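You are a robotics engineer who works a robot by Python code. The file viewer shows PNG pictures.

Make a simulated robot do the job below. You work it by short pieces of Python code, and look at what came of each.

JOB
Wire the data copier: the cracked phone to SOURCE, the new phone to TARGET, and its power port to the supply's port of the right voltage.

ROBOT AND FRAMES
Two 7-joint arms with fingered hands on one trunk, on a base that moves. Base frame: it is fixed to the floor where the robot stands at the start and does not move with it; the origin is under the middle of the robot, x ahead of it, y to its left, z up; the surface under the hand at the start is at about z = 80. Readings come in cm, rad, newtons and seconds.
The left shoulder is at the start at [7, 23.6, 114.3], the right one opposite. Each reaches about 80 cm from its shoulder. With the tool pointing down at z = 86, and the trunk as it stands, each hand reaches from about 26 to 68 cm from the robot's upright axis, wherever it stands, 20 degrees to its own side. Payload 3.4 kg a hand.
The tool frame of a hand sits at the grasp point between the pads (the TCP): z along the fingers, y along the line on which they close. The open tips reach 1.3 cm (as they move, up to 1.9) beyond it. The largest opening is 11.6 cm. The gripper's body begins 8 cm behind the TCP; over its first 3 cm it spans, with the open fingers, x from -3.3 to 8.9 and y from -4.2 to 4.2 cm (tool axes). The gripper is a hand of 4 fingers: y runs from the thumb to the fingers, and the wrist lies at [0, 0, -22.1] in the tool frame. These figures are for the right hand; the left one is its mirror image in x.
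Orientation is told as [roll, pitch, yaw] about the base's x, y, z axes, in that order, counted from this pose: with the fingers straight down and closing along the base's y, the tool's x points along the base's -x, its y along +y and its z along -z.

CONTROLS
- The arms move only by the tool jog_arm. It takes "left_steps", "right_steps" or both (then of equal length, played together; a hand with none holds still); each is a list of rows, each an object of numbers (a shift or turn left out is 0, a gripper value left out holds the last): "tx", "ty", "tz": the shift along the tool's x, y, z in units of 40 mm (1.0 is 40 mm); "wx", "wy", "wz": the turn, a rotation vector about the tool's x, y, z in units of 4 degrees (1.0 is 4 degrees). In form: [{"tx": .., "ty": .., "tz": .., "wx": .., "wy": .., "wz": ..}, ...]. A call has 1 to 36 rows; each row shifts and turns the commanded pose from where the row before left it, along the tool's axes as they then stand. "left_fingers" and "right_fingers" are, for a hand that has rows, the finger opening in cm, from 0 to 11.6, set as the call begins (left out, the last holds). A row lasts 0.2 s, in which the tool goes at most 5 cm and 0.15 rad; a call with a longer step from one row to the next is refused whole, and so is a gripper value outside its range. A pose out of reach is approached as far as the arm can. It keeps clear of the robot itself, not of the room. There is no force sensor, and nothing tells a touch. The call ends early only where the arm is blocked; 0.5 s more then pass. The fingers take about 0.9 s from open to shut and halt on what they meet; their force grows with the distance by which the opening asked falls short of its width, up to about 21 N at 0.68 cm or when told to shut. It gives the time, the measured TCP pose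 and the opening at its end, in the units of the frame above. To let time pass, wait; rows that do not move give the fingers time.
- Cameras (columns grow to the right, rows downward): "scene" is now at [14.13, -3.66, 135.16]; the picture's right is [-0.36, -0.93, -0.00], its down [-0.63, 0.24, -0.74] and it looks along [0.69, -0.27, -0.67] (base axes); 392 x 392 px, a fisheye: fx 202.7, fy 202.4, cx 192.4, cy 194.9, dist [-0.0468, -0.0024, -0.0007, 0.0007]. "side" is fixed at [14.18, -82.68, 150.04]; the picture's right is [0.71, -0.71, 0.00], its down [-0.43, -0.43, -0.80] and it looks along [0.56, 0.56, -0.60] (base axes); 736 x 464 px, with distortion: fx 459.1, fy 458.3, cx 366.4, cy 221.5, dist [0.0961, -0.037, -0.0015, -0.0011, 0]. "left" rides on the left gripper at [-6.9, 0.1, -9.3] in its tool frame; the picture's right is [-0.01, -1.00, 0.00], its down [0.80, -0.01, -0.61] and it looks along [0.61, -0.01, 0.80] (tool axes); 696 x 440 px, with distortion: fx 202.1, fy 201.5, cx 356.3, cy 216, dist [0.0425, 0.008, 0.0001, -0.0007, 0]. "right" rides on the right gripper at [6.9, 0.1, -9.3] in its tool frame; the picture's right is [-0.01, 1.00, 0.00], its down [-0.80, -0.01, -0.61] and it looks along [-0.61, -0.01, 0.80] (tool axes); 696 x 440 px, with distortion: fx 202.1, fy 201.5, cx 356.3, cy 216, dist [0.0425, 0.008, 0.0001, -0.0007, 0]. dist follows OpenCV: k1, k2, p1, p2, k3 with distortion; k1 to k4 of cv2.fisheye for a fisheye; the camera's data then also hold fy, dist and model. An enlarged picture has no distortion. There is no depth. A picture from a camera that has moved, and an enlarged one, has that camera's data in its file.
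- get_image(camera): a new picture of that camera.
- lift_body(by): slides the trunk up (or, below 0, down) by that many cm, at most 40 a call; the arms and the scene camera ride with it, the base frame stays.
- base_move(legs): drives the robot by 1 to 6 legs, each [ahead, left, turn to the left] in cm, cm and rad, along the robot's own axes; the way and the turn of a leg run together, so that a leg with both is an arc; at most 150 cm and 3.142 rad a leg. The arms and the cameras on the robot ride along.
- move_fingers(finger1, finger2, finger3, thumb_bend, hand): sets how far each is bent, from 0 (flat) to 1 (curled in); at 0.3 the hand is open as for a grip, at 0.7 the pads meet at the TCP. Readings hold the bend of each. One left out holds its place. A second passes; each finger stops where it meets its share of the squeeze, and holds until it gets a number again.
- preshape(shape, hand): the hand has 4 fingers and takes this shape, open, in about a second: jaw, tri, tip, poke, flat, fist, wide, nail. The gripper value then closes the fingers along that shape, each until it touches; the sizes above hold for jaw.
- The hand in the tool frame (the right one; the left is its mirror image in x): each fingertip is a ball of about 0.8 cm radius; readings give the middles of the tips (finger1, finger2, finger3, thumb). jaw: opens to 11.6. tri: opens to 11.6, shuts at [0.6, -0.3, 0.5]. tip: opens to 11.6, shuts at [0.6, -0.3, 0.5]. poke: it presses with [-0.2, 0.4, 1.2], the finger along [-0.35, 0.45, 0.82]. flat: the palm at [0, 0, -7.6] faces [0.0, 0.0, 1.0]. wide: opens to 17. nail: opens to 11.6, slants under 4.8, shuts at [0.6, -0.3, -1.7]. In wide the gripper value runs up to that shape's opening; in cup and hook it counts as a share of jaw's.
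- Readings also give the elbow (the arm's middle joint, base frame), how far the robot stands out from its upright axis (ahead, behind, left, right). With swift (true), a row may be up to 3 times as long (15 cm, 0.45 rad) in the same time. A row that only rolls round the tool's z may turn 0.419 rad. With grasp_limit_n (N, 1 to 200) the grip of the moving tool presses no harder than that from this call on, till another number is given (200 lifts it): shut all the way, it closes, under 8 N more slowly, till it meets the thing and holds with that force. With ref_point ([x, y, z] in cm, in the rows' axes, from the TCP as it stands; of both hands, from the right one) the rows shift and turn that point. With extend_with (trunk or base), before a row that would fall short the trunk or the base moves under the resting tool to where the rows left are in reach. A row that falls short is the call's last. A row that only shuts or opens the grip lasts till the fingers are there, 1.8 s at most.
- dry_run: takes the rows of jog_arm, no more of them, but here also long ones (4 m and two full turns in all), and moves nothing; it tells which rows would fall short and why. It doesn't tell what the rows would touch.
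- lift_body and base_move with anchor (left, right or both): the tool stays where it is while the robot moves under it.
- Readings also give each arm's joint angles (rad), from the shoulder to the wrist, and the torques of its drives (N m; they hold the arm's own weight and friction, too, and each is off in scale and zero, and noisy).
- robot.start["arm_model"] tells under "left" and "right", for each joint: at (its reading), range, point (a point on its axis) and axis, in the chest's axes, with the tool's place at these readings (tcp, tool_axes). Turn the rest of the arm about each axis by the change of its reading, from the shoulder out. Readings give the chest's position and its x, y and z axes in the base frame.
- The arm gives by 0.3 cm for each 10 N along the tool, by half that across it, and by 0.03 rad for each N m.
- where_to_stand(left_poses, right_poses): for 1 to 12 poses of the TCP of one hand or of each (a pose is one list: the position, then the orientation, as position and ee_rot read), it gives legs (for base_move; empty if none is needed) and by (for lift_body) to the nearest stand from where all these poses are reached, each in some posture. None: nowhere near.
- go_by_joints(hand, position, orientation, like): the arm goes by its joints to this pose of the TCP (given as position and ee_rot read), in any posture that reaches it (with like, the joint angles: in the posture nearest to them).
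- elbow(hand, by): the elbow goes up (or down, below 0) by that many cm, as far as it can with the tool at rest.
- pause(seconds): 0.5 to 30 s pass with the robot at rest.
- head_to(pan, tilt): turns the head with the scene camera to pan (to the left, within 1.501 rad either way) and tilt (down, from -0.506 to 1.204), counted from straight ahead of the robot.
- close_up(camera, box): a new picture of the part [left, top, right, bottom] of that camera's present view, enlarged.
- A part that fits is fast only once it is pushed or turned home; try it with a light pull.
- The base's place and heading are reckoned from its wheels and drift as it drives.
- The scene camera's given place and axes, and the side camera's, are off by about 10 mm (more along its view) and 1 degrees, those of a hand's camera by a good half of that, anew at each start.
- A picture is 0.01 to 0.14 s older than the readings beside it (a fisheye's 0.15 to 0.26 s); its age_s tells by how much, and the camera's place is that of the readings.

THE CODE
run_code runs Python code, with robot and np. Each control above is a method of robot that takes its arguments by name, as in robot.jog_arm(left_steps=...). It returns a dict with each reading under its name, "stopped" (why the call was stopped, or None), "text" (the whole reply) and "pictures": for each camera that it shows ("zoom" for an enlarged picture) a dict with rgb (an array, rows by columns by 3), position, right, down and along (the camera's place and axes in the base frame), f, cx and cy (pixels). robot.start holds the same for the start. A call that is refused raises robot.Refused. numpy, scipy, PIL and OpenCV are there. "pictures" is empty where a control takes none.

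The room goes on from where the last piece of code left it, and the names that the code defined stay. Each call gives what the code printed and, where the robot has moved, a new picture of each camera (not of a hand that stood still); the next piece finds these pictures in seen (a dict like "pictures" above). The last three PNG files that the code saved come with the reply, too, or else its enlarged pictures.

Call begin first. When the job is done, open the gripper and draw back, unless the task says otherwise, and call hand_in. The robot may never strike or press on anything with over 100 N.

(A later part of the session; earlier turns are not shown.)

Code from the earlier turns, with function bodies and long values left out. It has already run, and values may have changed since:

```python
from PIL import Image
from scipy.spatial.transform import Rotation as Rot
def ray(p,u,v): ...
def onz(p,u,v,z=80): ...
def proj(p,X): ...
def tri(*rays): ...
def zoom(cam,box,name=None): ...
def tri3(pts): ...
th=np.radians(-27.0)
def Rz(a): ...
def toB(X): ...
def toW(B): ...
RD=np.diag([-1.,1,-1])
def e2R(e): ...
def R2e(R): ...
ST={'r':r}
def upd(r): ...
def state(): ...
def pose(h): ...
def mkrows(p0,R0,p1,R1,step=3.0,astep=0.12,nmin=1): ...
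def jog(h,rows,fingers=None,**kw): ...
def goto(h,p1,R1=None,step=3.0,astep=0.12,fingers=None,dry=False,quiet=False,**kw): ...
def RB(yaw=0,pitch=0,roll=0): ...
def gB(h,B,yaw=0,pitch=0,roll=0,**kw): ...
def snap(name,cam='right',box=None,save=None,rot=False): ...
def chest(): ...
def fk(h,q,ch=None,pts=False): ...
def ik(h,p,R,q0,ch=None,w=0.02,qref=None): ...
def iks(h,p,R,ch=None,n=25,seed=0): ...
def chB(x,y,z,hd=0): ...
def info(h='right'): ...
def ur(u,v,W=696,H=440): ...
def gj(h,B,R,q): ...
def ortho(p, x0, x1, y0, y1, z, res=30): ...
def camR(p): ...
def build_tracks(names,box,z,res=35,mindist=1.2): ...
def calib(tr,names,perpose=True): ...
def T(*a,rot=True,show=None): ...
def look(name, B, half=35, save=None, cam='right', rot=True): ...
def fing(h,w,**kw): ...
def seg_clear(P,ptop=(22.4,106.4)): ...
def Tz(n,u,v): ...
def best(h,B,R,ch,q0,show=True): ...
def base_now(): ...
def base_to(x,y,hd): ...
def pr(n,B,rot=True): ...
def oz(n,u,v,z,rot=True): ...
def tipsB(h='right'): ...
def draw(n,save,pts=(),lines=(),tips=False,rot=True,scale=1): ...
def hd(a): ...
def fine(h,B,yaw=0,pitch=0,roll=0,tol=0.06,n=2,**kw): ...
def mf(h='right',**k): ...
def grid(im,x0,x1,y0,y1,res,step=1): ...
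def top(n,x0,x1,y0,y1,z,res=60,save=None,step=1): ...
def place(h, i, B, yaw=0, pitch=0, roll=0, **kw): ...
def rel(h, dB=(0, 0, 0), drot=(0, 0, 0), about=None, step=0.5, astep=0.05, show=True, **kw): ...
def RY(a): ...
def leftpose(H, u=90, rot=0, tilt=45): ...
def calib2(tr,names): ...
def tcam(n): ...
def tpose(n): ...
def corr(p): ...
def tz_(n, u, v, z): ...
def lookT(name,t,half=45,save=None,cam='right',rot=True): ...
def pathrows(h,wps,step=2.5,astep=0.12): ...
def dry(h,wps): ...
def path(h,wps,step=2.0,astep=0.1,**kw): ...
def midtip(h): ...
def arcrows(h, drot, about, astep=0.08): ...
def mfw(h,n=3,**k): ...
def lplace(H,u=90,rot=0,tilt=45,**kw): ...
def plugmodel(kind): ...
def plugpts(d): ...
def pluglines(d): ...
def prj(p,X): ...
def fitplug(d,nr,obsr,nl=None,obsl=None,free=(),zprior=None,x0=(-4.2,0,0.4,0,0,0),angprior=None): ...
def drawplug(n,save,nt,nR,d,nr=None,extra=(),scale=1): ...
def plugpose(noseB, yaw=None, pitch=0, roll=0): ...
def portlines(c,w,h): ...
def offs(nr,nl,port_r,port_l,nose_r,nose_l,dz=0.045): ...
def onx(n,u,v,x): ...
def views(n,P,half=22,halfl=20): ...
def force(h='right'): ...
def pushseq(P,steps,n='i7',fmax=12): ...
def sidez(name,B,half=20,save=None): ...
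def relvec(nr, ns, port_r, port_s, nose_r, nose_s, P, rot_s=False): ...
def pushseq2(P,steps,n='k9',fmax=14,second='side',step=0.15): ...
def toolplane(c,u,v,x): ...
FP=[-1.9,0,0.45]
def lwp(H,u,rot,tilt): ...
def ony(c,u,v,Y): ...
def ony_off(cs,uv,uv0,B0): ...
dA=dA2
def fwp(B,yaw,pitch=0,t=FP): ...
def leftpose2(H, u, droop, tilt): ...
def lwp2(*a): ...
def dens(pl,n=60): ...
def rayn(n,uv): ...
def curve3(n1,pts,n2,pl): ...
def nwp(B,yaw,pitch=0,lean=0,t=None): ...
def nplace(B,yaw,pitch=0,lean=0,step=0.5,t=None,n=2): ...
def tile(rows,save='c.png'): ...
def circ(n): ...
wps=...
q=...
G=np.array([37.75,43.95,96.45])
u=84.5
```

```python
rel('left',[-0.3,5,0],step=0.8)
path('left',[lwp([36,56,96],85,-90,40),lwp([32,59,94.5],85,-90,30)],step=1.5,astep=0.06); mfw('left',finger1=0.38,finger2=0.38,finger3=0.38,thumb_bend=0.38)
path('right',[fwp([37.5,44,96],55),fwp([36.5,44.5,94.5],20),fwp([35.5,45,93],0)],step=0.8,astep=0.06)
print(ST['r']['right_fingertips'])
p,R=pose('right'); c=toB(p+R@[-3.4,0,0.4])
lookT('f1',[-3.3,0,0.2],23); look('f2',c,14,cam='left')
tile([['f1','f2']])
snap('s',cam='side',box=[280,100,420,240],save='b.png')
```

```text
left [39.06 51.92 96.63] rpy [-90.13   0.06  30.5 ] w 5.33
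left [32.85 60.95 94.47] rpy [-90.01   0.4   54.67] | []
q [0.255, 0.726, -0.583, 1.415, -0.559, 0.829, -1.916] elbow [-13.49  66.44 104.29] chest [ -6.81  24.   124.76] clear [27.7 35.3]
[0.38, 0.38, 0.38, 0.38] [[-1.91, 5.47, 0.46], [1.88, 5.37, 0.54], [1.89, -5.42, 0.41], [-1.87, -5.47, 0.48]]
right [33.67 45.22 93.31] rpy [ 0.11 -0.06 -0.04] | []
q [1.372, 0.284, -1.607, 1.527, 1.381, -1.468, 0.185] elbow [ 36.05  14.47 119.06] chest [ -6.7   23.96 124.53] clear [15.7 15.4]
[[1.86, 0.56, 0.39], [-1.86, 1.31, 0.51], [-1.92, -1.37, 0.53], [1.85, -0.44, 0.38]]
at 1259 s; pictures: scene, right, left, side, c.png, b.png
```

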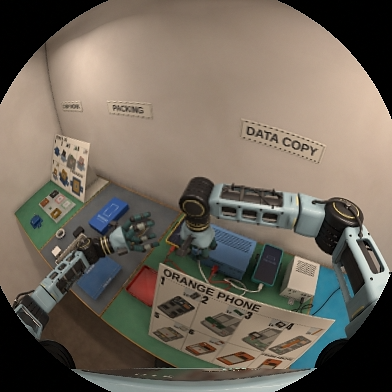

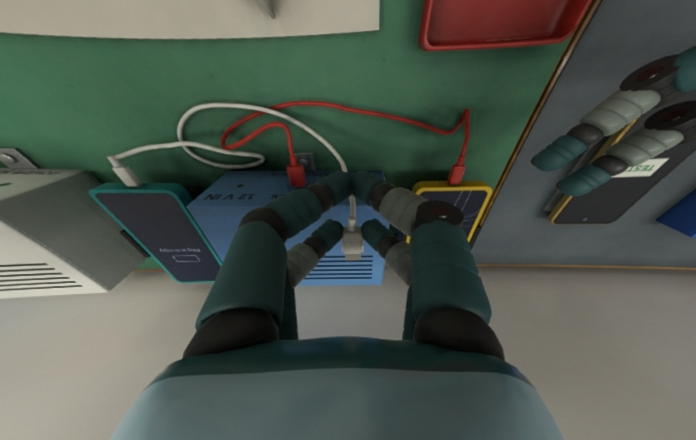

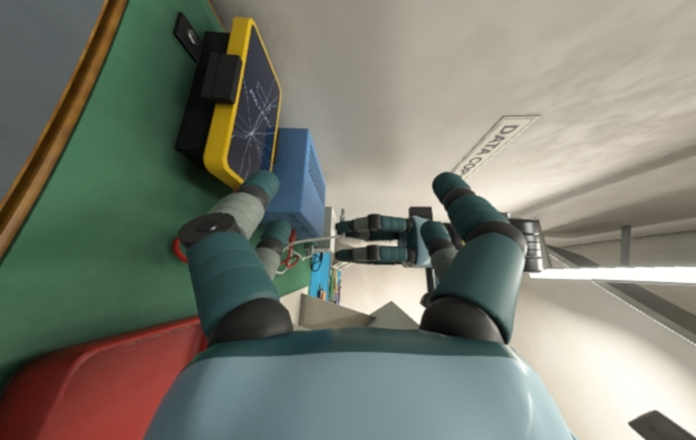

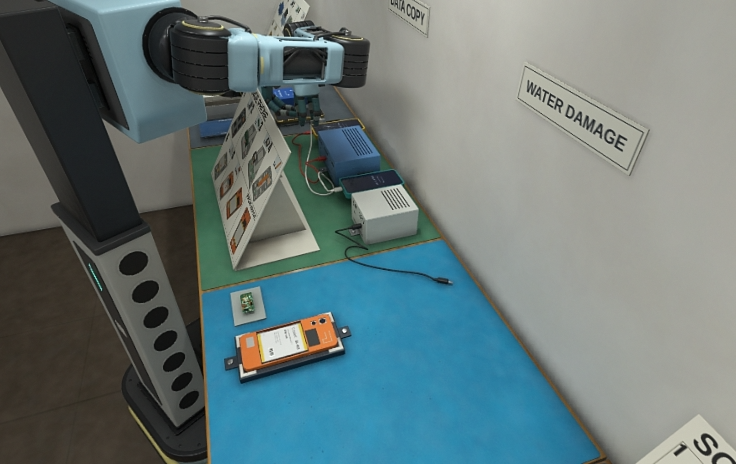

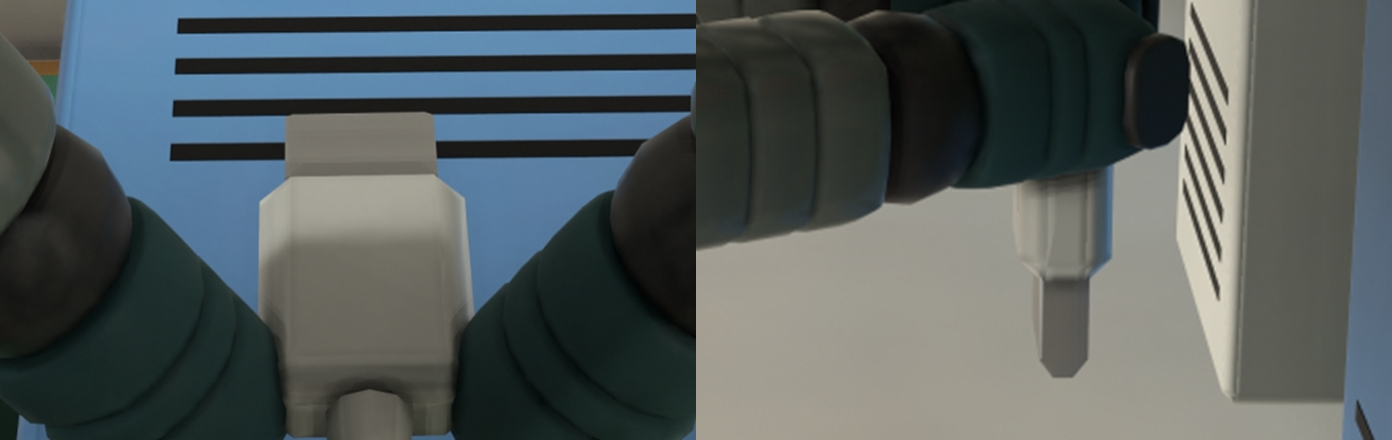

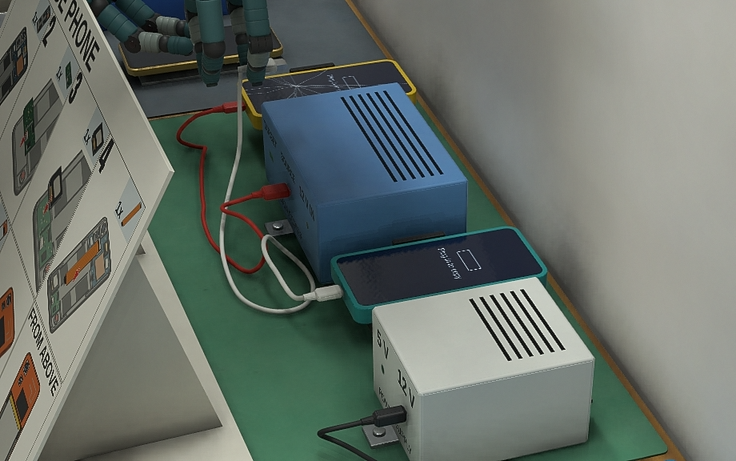

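```python
nt,nR,_=fitplug(dA,'f1',dict(noseTL=(290,114),noseTR=(430,112),bfTL=(289,177),bfTR=(436,175),brTL=(290,356),brTR=(445,354)),
 'f2',dict(noseTL=(361,377),noseBL=(377,377),tapTL=(347,356),tapBL=(393,357),rootTL=(346,279),rootBL=(394,279)),x0=(-4.7,0,0.4,0,0,0))
P=np.array([36.8,45.36,83.92])
p,R=plugpose(P+[-1.3,0,0]); print(toB(p),np.degrees(Rot.from_matrix(Rz(th).T@R@RD).as_euler('xyz')))
wps=[(np.array([32.3,45.3,90.5]),R),(toB(p)+[0,0,5],R),(toB(p),R)]
dry('right',wps)
path('right',wps,step=0.6); goto('right',p,R,step=0.5)
look('k1',P+[-0.7,0,0],22); look('k1l',P+[-0.9,0,0],11,cam='left')
tile([['k1','k1l']]); print(ST['r']['right_fingertips'])
```

```text
nose in tool [-4.11 -0.02 -0.12] +- [0.04 0.01 0.04] rpy [-0.56  2.46 -0.33] +- [0.39 0.21 0.13] off [ 0.6  -0.31 -0.69] {} rms 3.26
[31.4  45.34 83.62] [ 0.55 -2.46  0.6 ]
every row is in reach
right [31.21 45.12 83.7 ] rpy [ 0.4  -2.29  0.36] | []
q [1.223, 0.215, -1.738, 1.45, 1.208, -1.299, 0.243] elbow [ 34.31  15.97 114.88] chest [ -6.74  23.93 124.69] clear [ 9.6 12.6]
right at B [31.55 45.37 83.57] err [ 0.15 -0.04 -0.05] ang err 0.26 deg w 0.33
[[1.86, 0.56, 0.39], [-1.86, 1.31, 0.51], [-1.92, -1.37, 0.53], [1.85, -0.44, 0.38]]
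at 1264 s; pictures: scene, right, side, c.png
```

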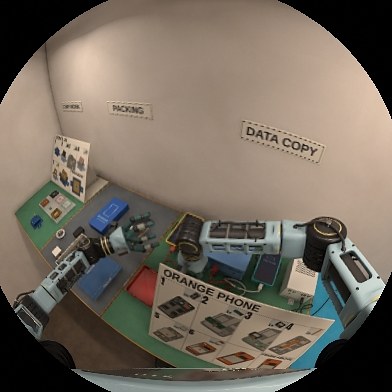

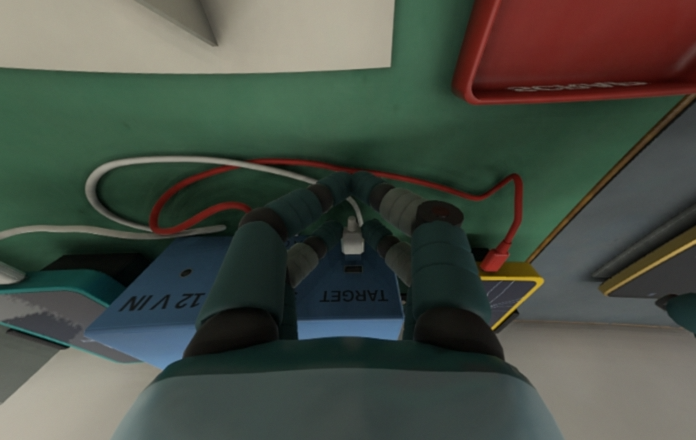

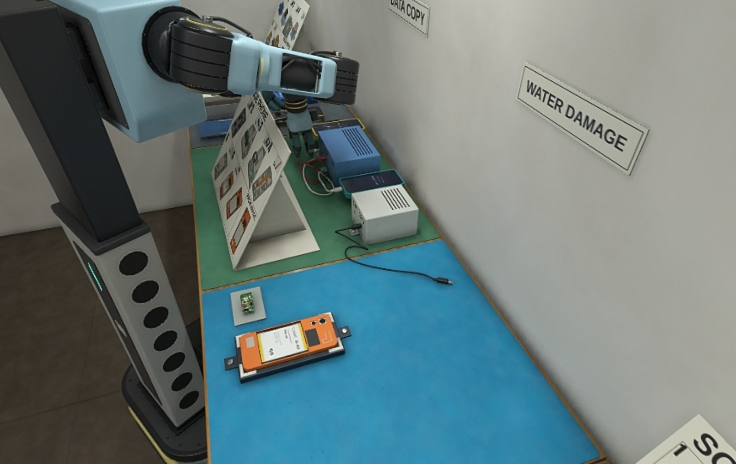

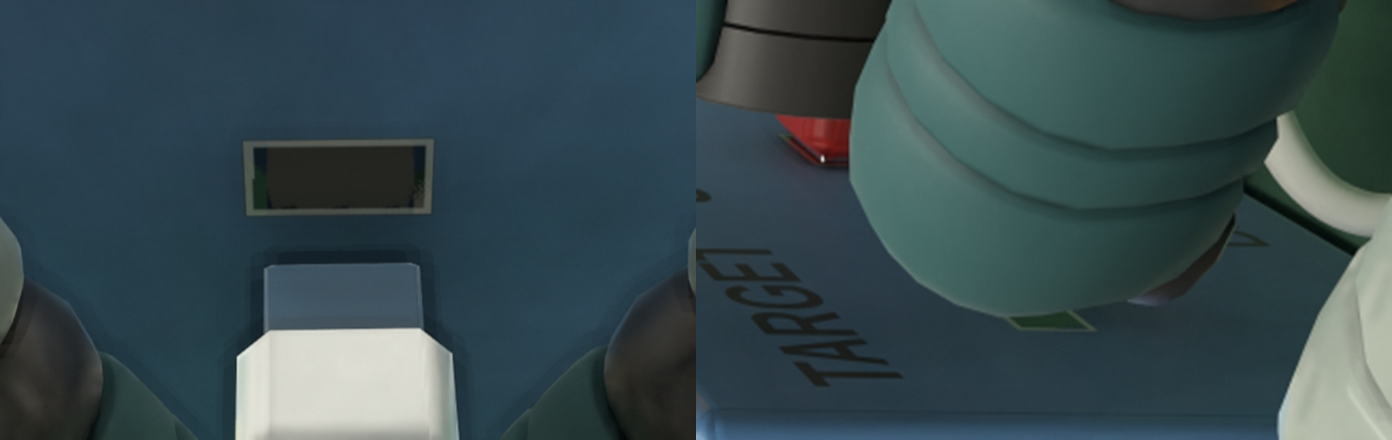

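```python
obsr=dict(noseTL=(290,114),noseTR=(430,112),bfTL=(289,177),bfTR=(436,175),brTL=(290,356),brTR=(445,354))
obsl=dict(noseTL=(361,377),noseBL=(377,377),tapTL=(347,356),tapBL=(393,357),rootTL=(346,279),rootBL=(394,279))
d2=dict(dA); d2.update(Wn=1.15,Wt=1.2,Wb=1.62,Lb=2.35,ch=0.22)
nt,nR,d2=fitplug(d2,'f1',obsr,'f2',obsl,free=('Wn','Wt','Wb','Lb','Lt','Tt','ch','Tb','Tn','tap'),x0=(-4.7,0,0.4,0,0,0))
rel('right',[-0.5,0,0.5],step=0.25)
path('left',[lwp([31,59,92.5],85,-90,30)],step=1); mfw('left',finger1=0.33,finger2=0.33)
print(tipsB('left'))
look('k1',P+[-0.7,0,0],22); look('k1l',P+[-0.9,0,0],11,cam='left')
tile([['k1','k1l']])
```

```text
nose in tool [-4.82 -0.04  0.49] +- [0.08 0.01 0.07] rpy [-0.43  0.97 -0.21] +- [0.39 0.43 0.13] off [-0.05 -0.   -0.06] {'Wn': np.float64(1.139), 'Wt': np.float64(1.211), 'Wb': np.float64(1.597), 'Lb': np.float64(2.37), 'Lt': np.float64(0.952), 'Tt': np.float64(0.426), 'ch': np.float64(0.249), 'Tb': np.float64(0.907), 'Tn': np.float64(0.149), 'tap': np.float64(0.212)} rms 0.53
right [31.1  45.32 84.19] rpy [ 0.57 -2.69  0.7 ] w 0.33
left [31.6  60.79 92.45] rpy [-90.18   0.06  55.07] | []
q [0.206, 0.698, -0.562, 1.375, -0.55, 0.862, -1.988] elbow [-13.85  65.21 103.89] chest [ -6.74  23.92 124.68] clear [28.6 35.3]
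[0.33, 0.33, 0.38, 0.38] [[-1.94, 6.23, 0.52], [1.88, 6.21, 0.42], [1.89, -5.42, 0.41], [-1.87, -5.47, 0.48]]
[[33.15 62.08 86.23]
 [30.88 59.   86.25]
 [30.84 59.03 97.88]
 [33.05 62.08 97.93]]
at 1268 s; pictures: scene, right, left, side, c.png
```

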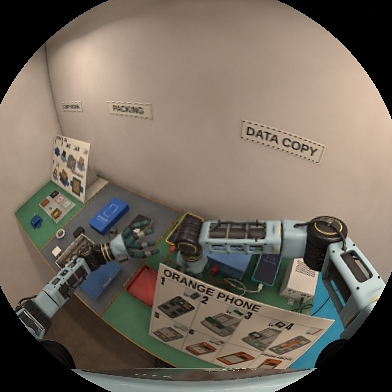

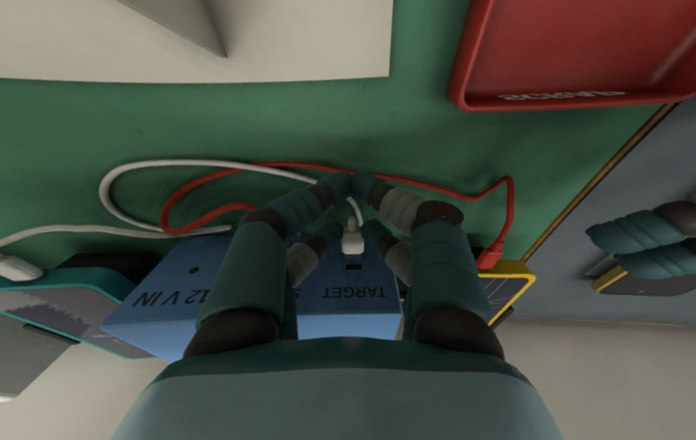

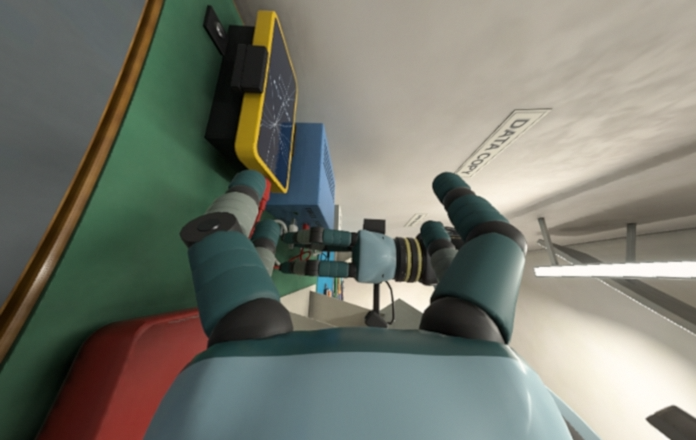

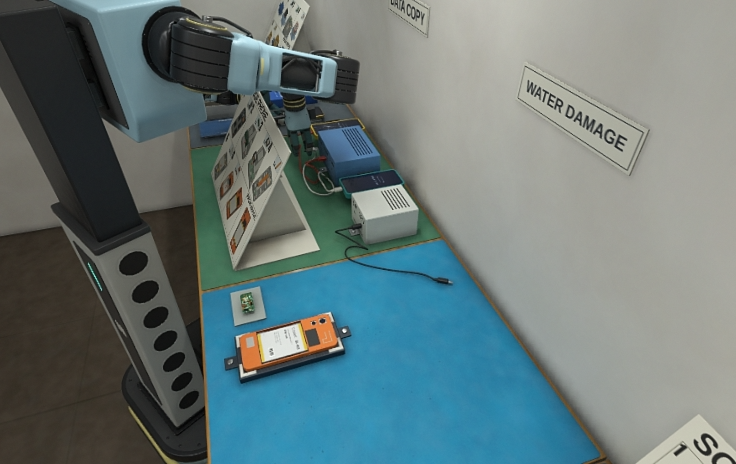

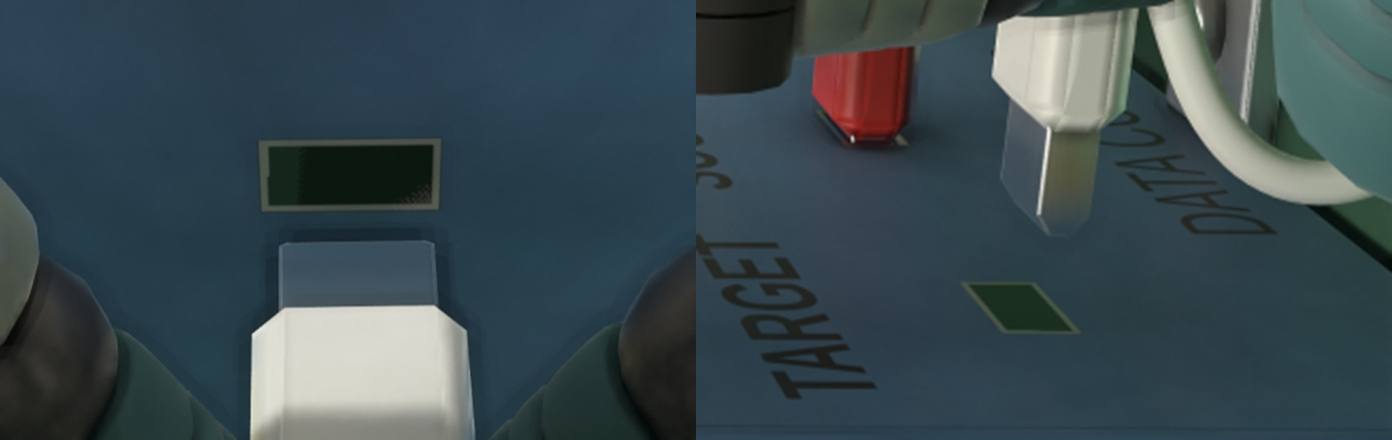

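```python
p,R=plugpose(P+[-0.75,0,0]); goto('right',p,R,step=0.2,astep=0.02)
look('k1',P+[-0.5,0,0],18); look('k1l',P+[-0.6,0,0],9,cam='left')
tile([['k1','k1l']])
```

```text
right at B [31.12 45.43 84.36] err [-0.06  0.12  0.03] ang err 0.40 deg w 0.33
at 1268 s; pictures: scene, side, c.png
```

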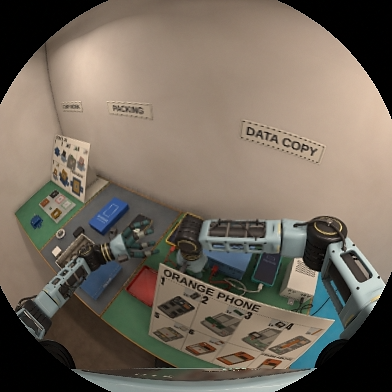

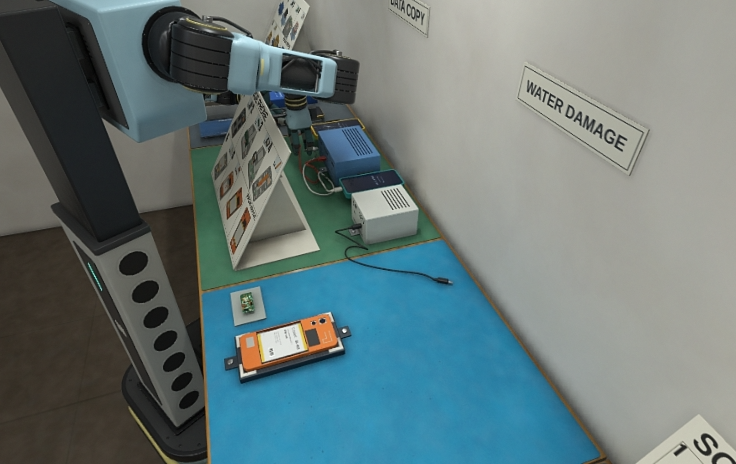

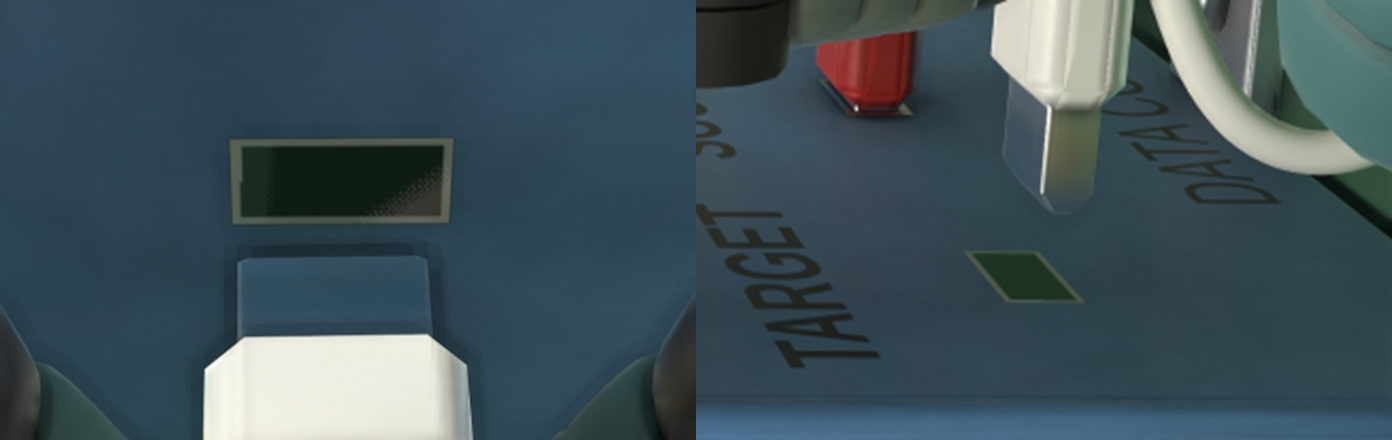

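```python
d=offs('k1','k1l',(342,181),(328,277),(332,257),(341.5,192),dz=0.075)
rel('right',d-[0.27,0,0],step=0.15)
look('k1',P+[-0.3,0,0],16); look('k1l',P+[-0.4,0,0],8,cam='left')
tile([['k1','k1l']]); print(force())
```

```text
port [36.68 45.39 84.01] [0.06 0.06]
nose top edge [35.88 45.46 84.  ] [0.04 0.04]
port - nose [ 0.8  -0.07  0.08]
right [31.7  45.33 84.38] rpy [ 0.17 -1.15  0.76] w 0.33
[-0.18 -0.63]
at 1270 s; pictures: scene, right, side, c.png
```

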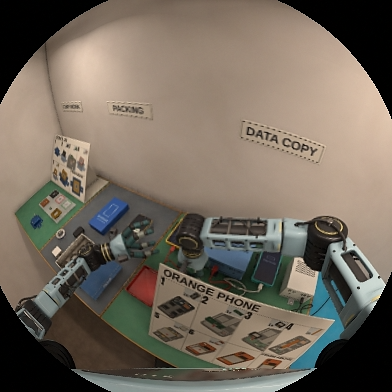

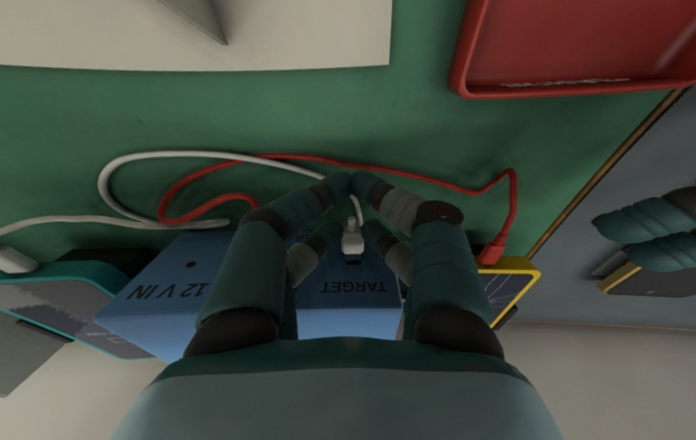

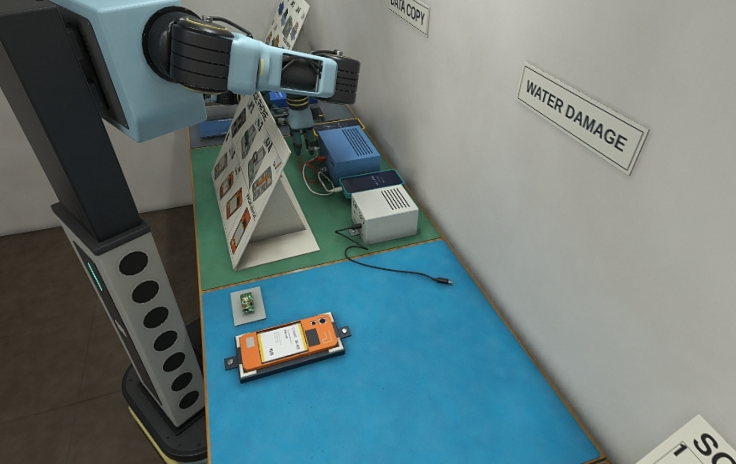

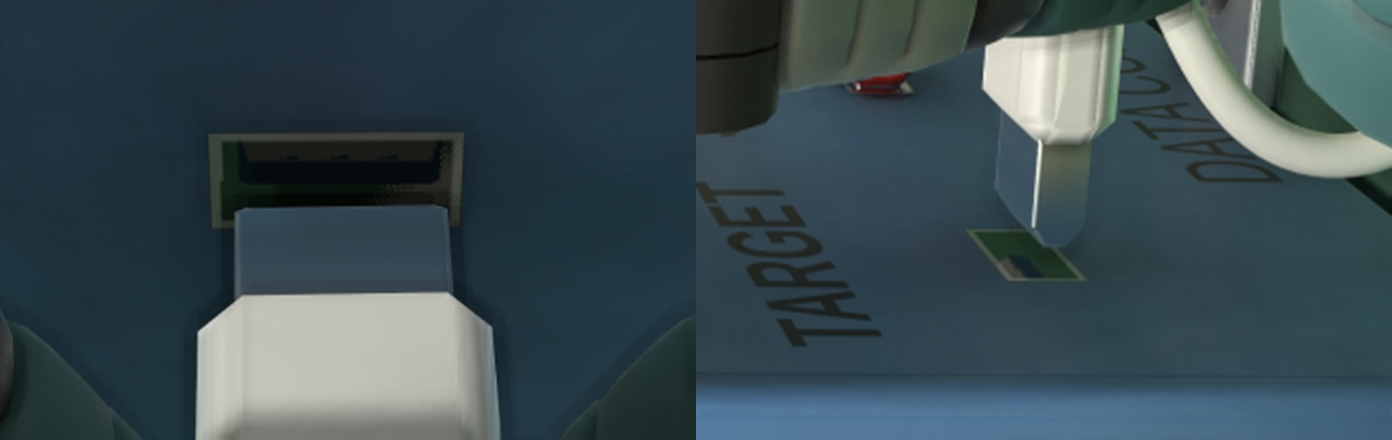

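```python
d=offs('k1','k1l',(336,180),(330,255),(342,207),(333,227.5),dz=0.075)
rel('right',d+[0.1,0,0],step=0.1); print(force())
look('k1',P+[-0.3,0,0],16); look('k1l',P+[-0.4,0,0],8,cam='left')
tile([['k1','k1l']])
```

```text
port [36.69 45.42 84.06] [0.01 0.01]
nose top edge [36.45 45.39 84.05] [0. 0.]
port - nose [0.24 0.03 0.08]
right [31.96 45.47 84.59] rpy [ 0.17 -1.15  0.76] w 0.33
[ 1.04 -0.42]
at 1271 s; pictures: scene, right, side, c.png
```

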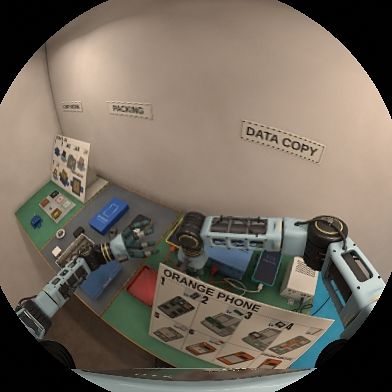

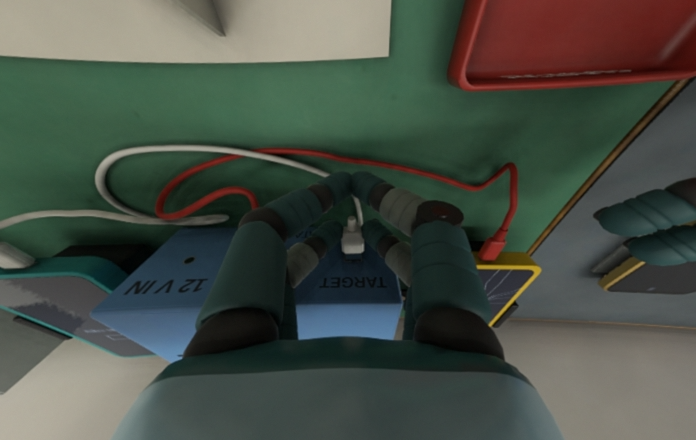

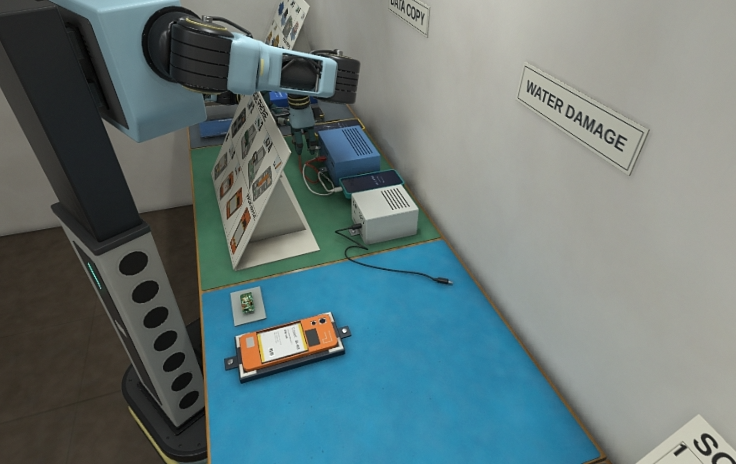

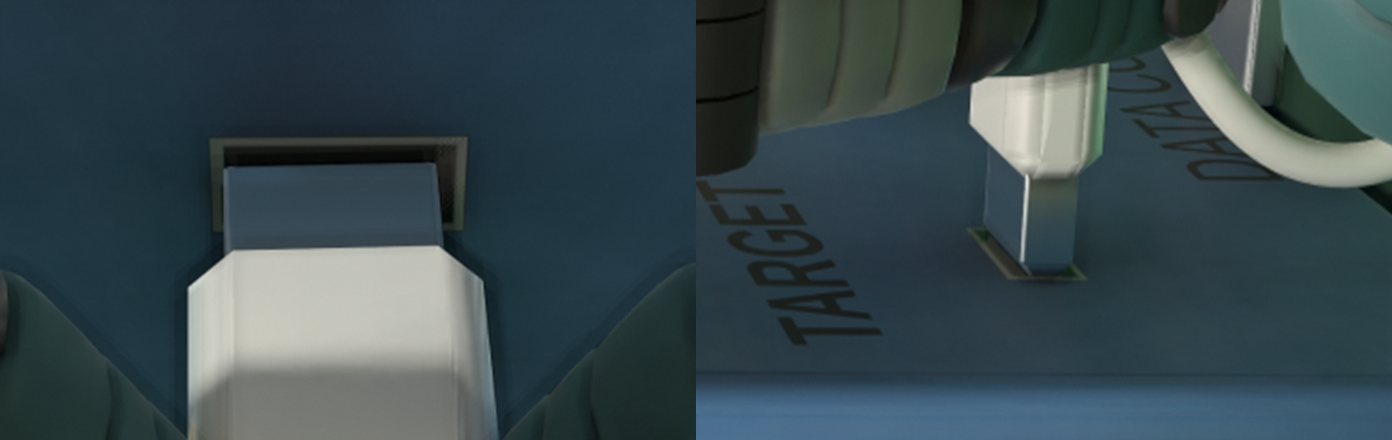

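```python
rel('right',[0.15,-0.07,-0.02],step=0.1); print(force())
fing('right',0,grasp_limit_n=200)
pushseq2(P,[[0.3,0,0],[0.35,0,0],[0.35,0,0]],second='left')
```

```text
right [32.03 45.34 84.39] rpy [ 0.23 -1.03  0.82] w 0.33
[ 2.03 -0.9 ]
tip w 0.3 bend [0.71, 0.67, 0.67, 0.72] tips [[1.9, 0.5, 0.3], [-1.86, 1.31, 0.51], [-1.91, -1.26, 0.37], [1.81, -0.4, 0.31]]
[0.3 0.  0. ] tcp [32.21 45.24 84.41] F [ 4.15 -1.39] [[-1.86, 1.31, 0.51], [-1.91, -1.26, 0.37]]
[0.35 0.   0.  ] tcp [32.37 45.31 84.59] F [ 8.73 -0.13] [[-1.86, 1.31, 0.51], [-1.91, -1.26, 0.37]]
[0.35 0.   0.  ] tcp [32.94 45.33 84.51] F [ 8.34 -0.4 ] [[-1.84, 1.34, 0.36], [-1.91, -1.26, 0.37]]
at 1275 s; pictures: scene, right, side, a.png
```

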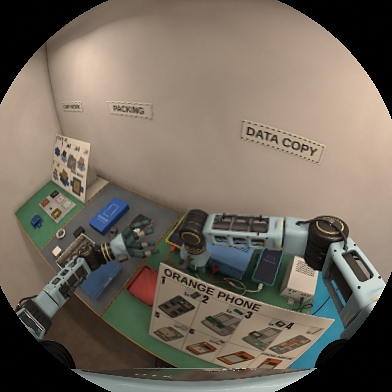

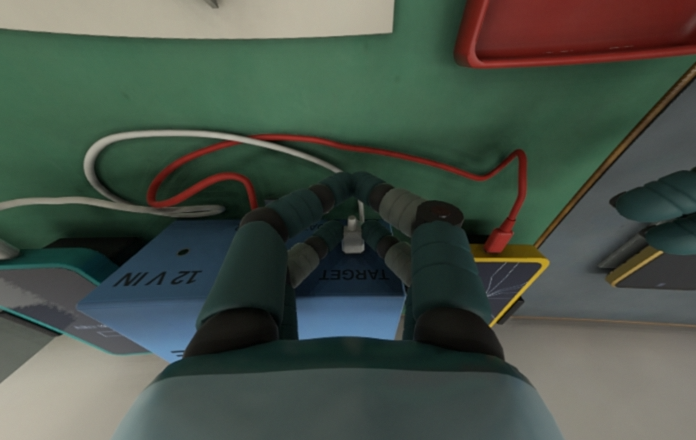

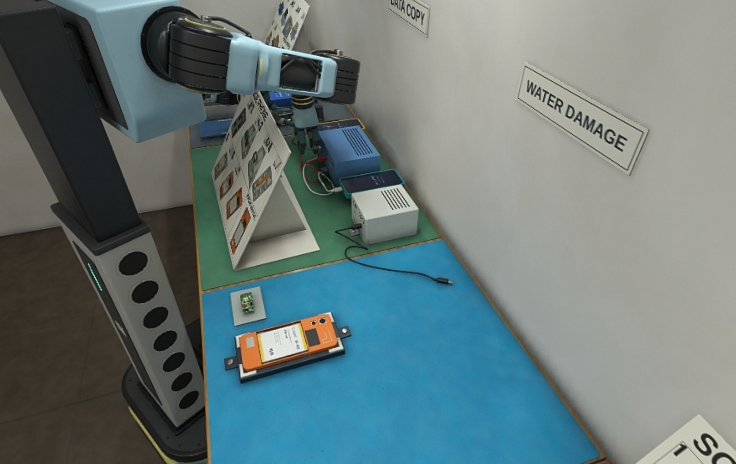

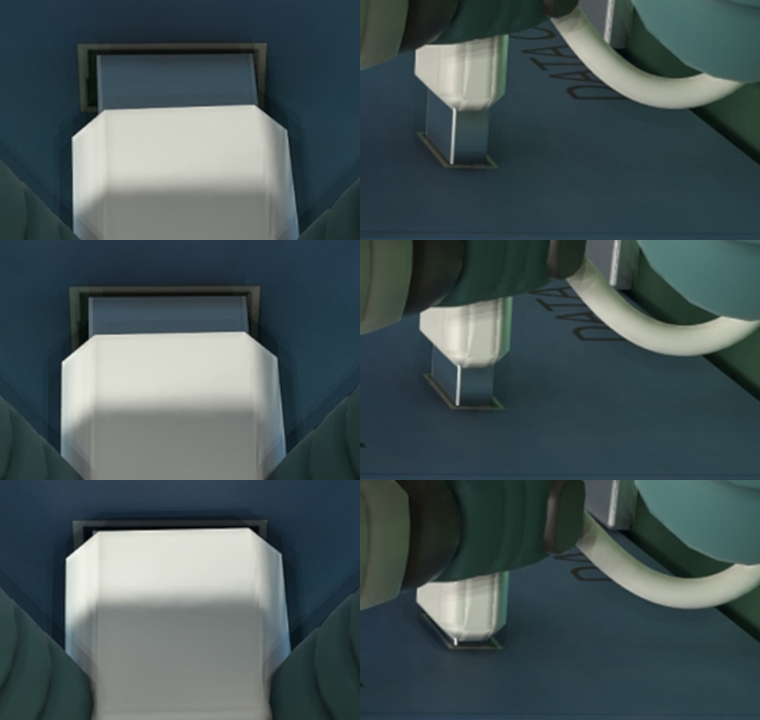

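```python
pushseq2(P,[[0.3,0,0],[0.25,0,0],[0.2,0,0]],second='left',fmax=14)
a=np.array(Image.open('a.png'))
pushseq2(P,[[-0.8,0,0],[-0.35,0,0]],second='left',fmax=20)
b=np.array(Image.open('a.png')); Image.fromarray(np.vstack([a,b])).save('a.png')
```

```text
[0.3 0.  0. ] tcp [32.97 45.35 84.49] F [12.49 -0.74] [[-1.91, 1.27, 0.59], [-1.91, -1.26, 0.37]]
[0.25 0.   0.  ] tcp [33.01 45.35 84.5 ] F [15.5  -0.71] [[-1.91, 1.27, 0.59], [-1.91, -1.26, 0.37]]
[-0.8  0.   0. ] tcp [32.93 45.34 84.46] F [ 5.63 -2.11] [[-1.91, 1.27, 0.59], [-1.91, -1.26, 0.37]]
[-0.35  0.    0.  ] tcp [32.74 45.31 84.32] F [-1.24 -2.43] [[-1.91, 1.27, 0.59], [-1.91, -1.26, 0.37]]
at 1279 s; pictures: scene, side, a.png
```

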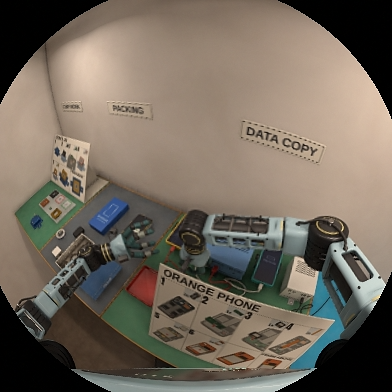

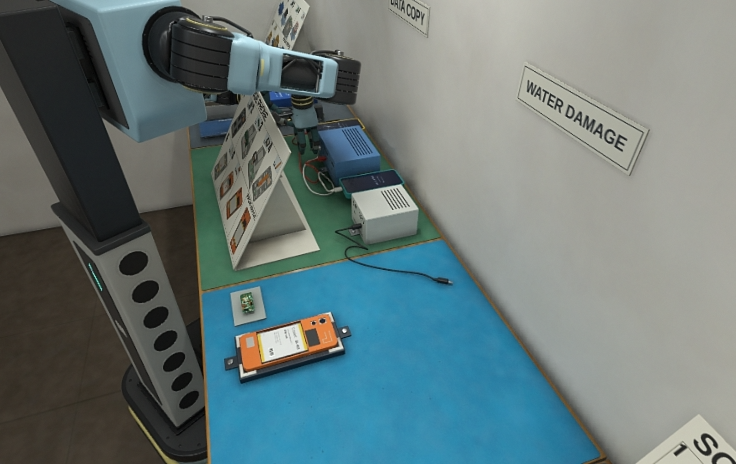

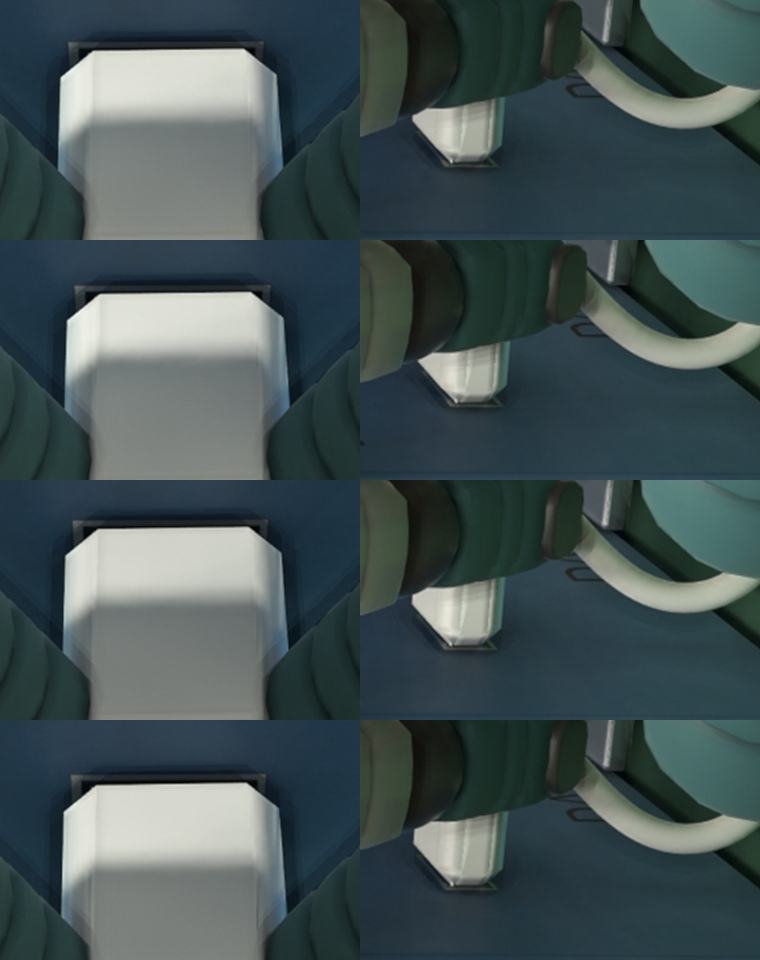

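```python
pushseq2(P,[[-0.13,0,0],[0.7,0,0],[0.45,0,0]],second='left',fmax=20)
rel('right',[-0.85,0,0],step=0.15); print(force())
fing('right',2.9)
rel('right',[-0.4,0,1.5],step=0.4); rel('right',[0,0,4.5],step=1)
look('k1',P+[-1.2,0,0],28); look('k1l',P+[-1,0,0],12,cam='left')
snap('s',cam='side',box=[280,120,470,300]); snap('w9')
tile([['k1','k1l'],['s','w9']])
```

```text
[-0.13  0.    0.  ] tcp [32.7  45.29 84.34] F [-3.22 -2.3 ] [[-1.91, 1.27, 0.59], [-1.91, -1.26, 0.37]]
[0.7 0.  0. ] tcp [32.87 45.3  84.36] F [ 5.79 -1.  ] [[-1.91, 1.27, 0.59], [-1.91, -1.26, 0.37]]
[0.45 0.   0.  ] tcp [32.97 45.35 84.35] F [13.58 -0.74] [[-1.91, 1.27, 0.59], [-1.91, -1.26, 0.37]]
right [32.92 45.21 84.42] rpy [ 0.11 -1.09  0.76] w 0.32
[ 1.05 -2.02]
tip w 2.81 bend [0.6, 0.6, 0.59, 0.6] tips [[1.93, 2.26, 0.49], [-1.89, 2.26, 0.59], [-1.86, -2.24, 0.45], [1.88, -2.34, 0.5]]
right [32.41 45.34 85.87] rpy [ 0.23 -1.2   0.64] w 2.78
right [32.56 45.21 90.46] rpy [ 0.23 -1.2   0.64] w 2.78
at 1287 s; pictures: scene, right, side, a.png, c.png
```

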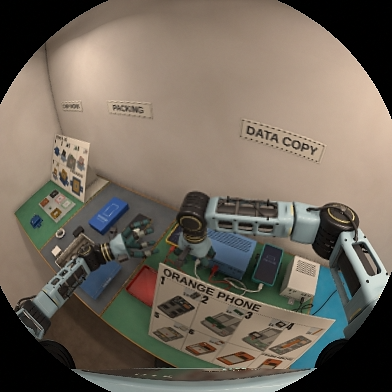

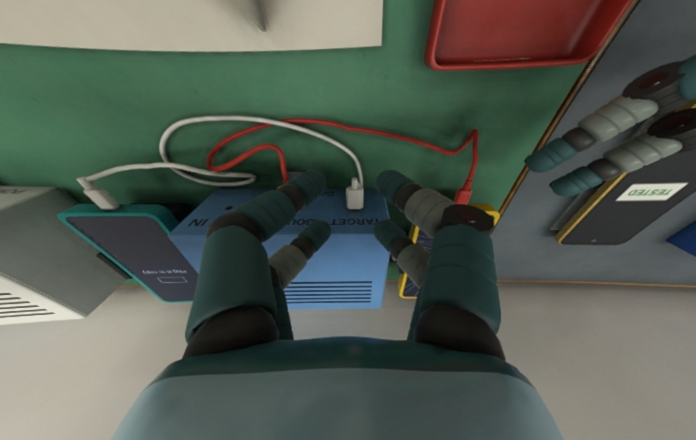

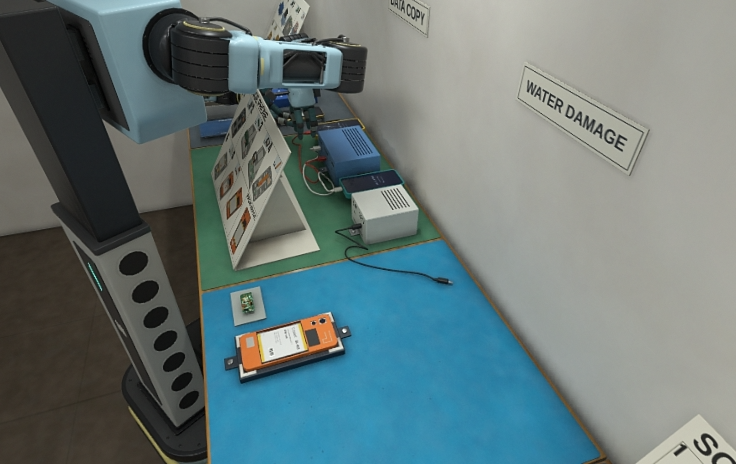

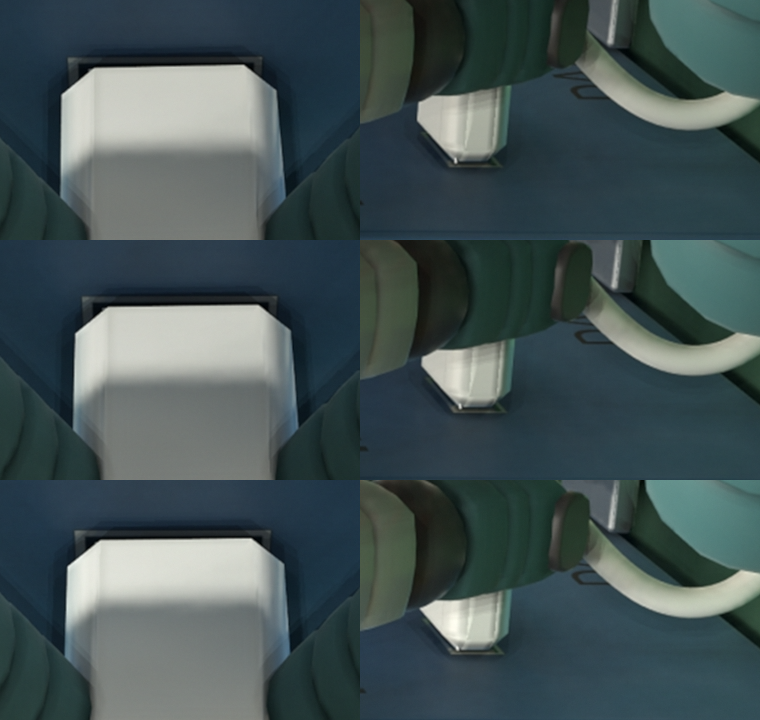

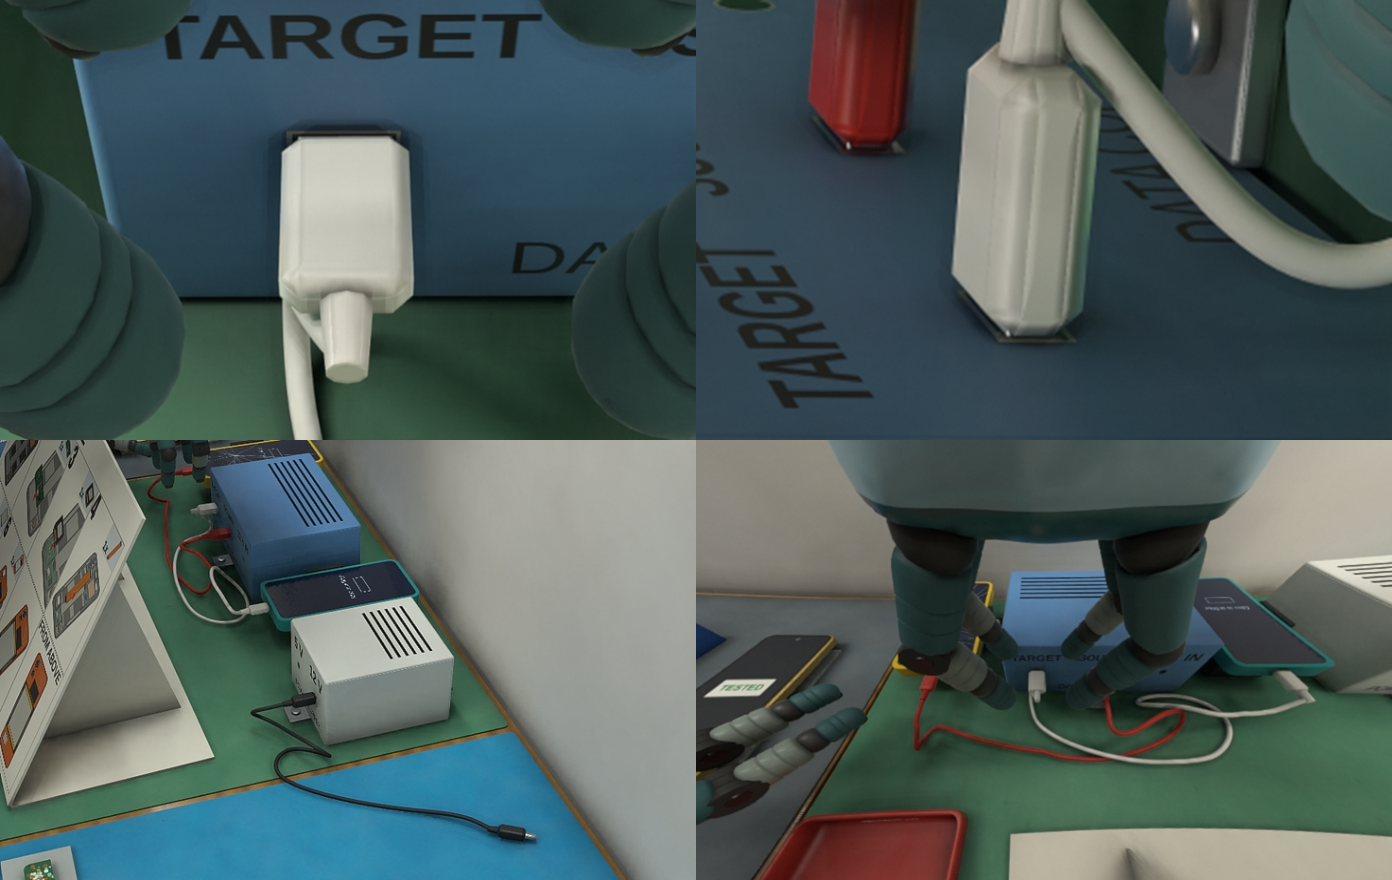

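```python
path('right',[fwp([35.5,44,92],0),fwp([35.5,36,92],0)],step=1.5)
look('c1',[34,33,83.5],70)
path('right',[fwp([35.5,30,92],0)],step=1.5)
look('c2',[34,33,83.5],70); sidez('c3',[34,32,83],16); look('c4',[34,33,83.5],14,cam='left')
tile([['c1','c2'],['c3','c4']])
```

```text
right [33.6  35.92 92.37] rpy [0.17 0.34 0.01] | []
q [1.353, 0.613, -1.641, 1.888, 1.34, -1.438, 0.225] elbow [ 37.58   5.95 119.1 ] chest [ -6.71  24.   124.56] clear [14.9 15.5]
right [33.81 30.06 92.47] rpy [-0.29 -0.06 -0.04] | []
q [1.342, 0.824, -1.649, 2.075, 1.312, -1.435, 0.204] elbow [ 36.77   0.13 119.9 ] chest [ -6.71  24.02 124.56] clear [14.8 15.8]
at 1290 s; pictures: scene, right, side, c.png
```

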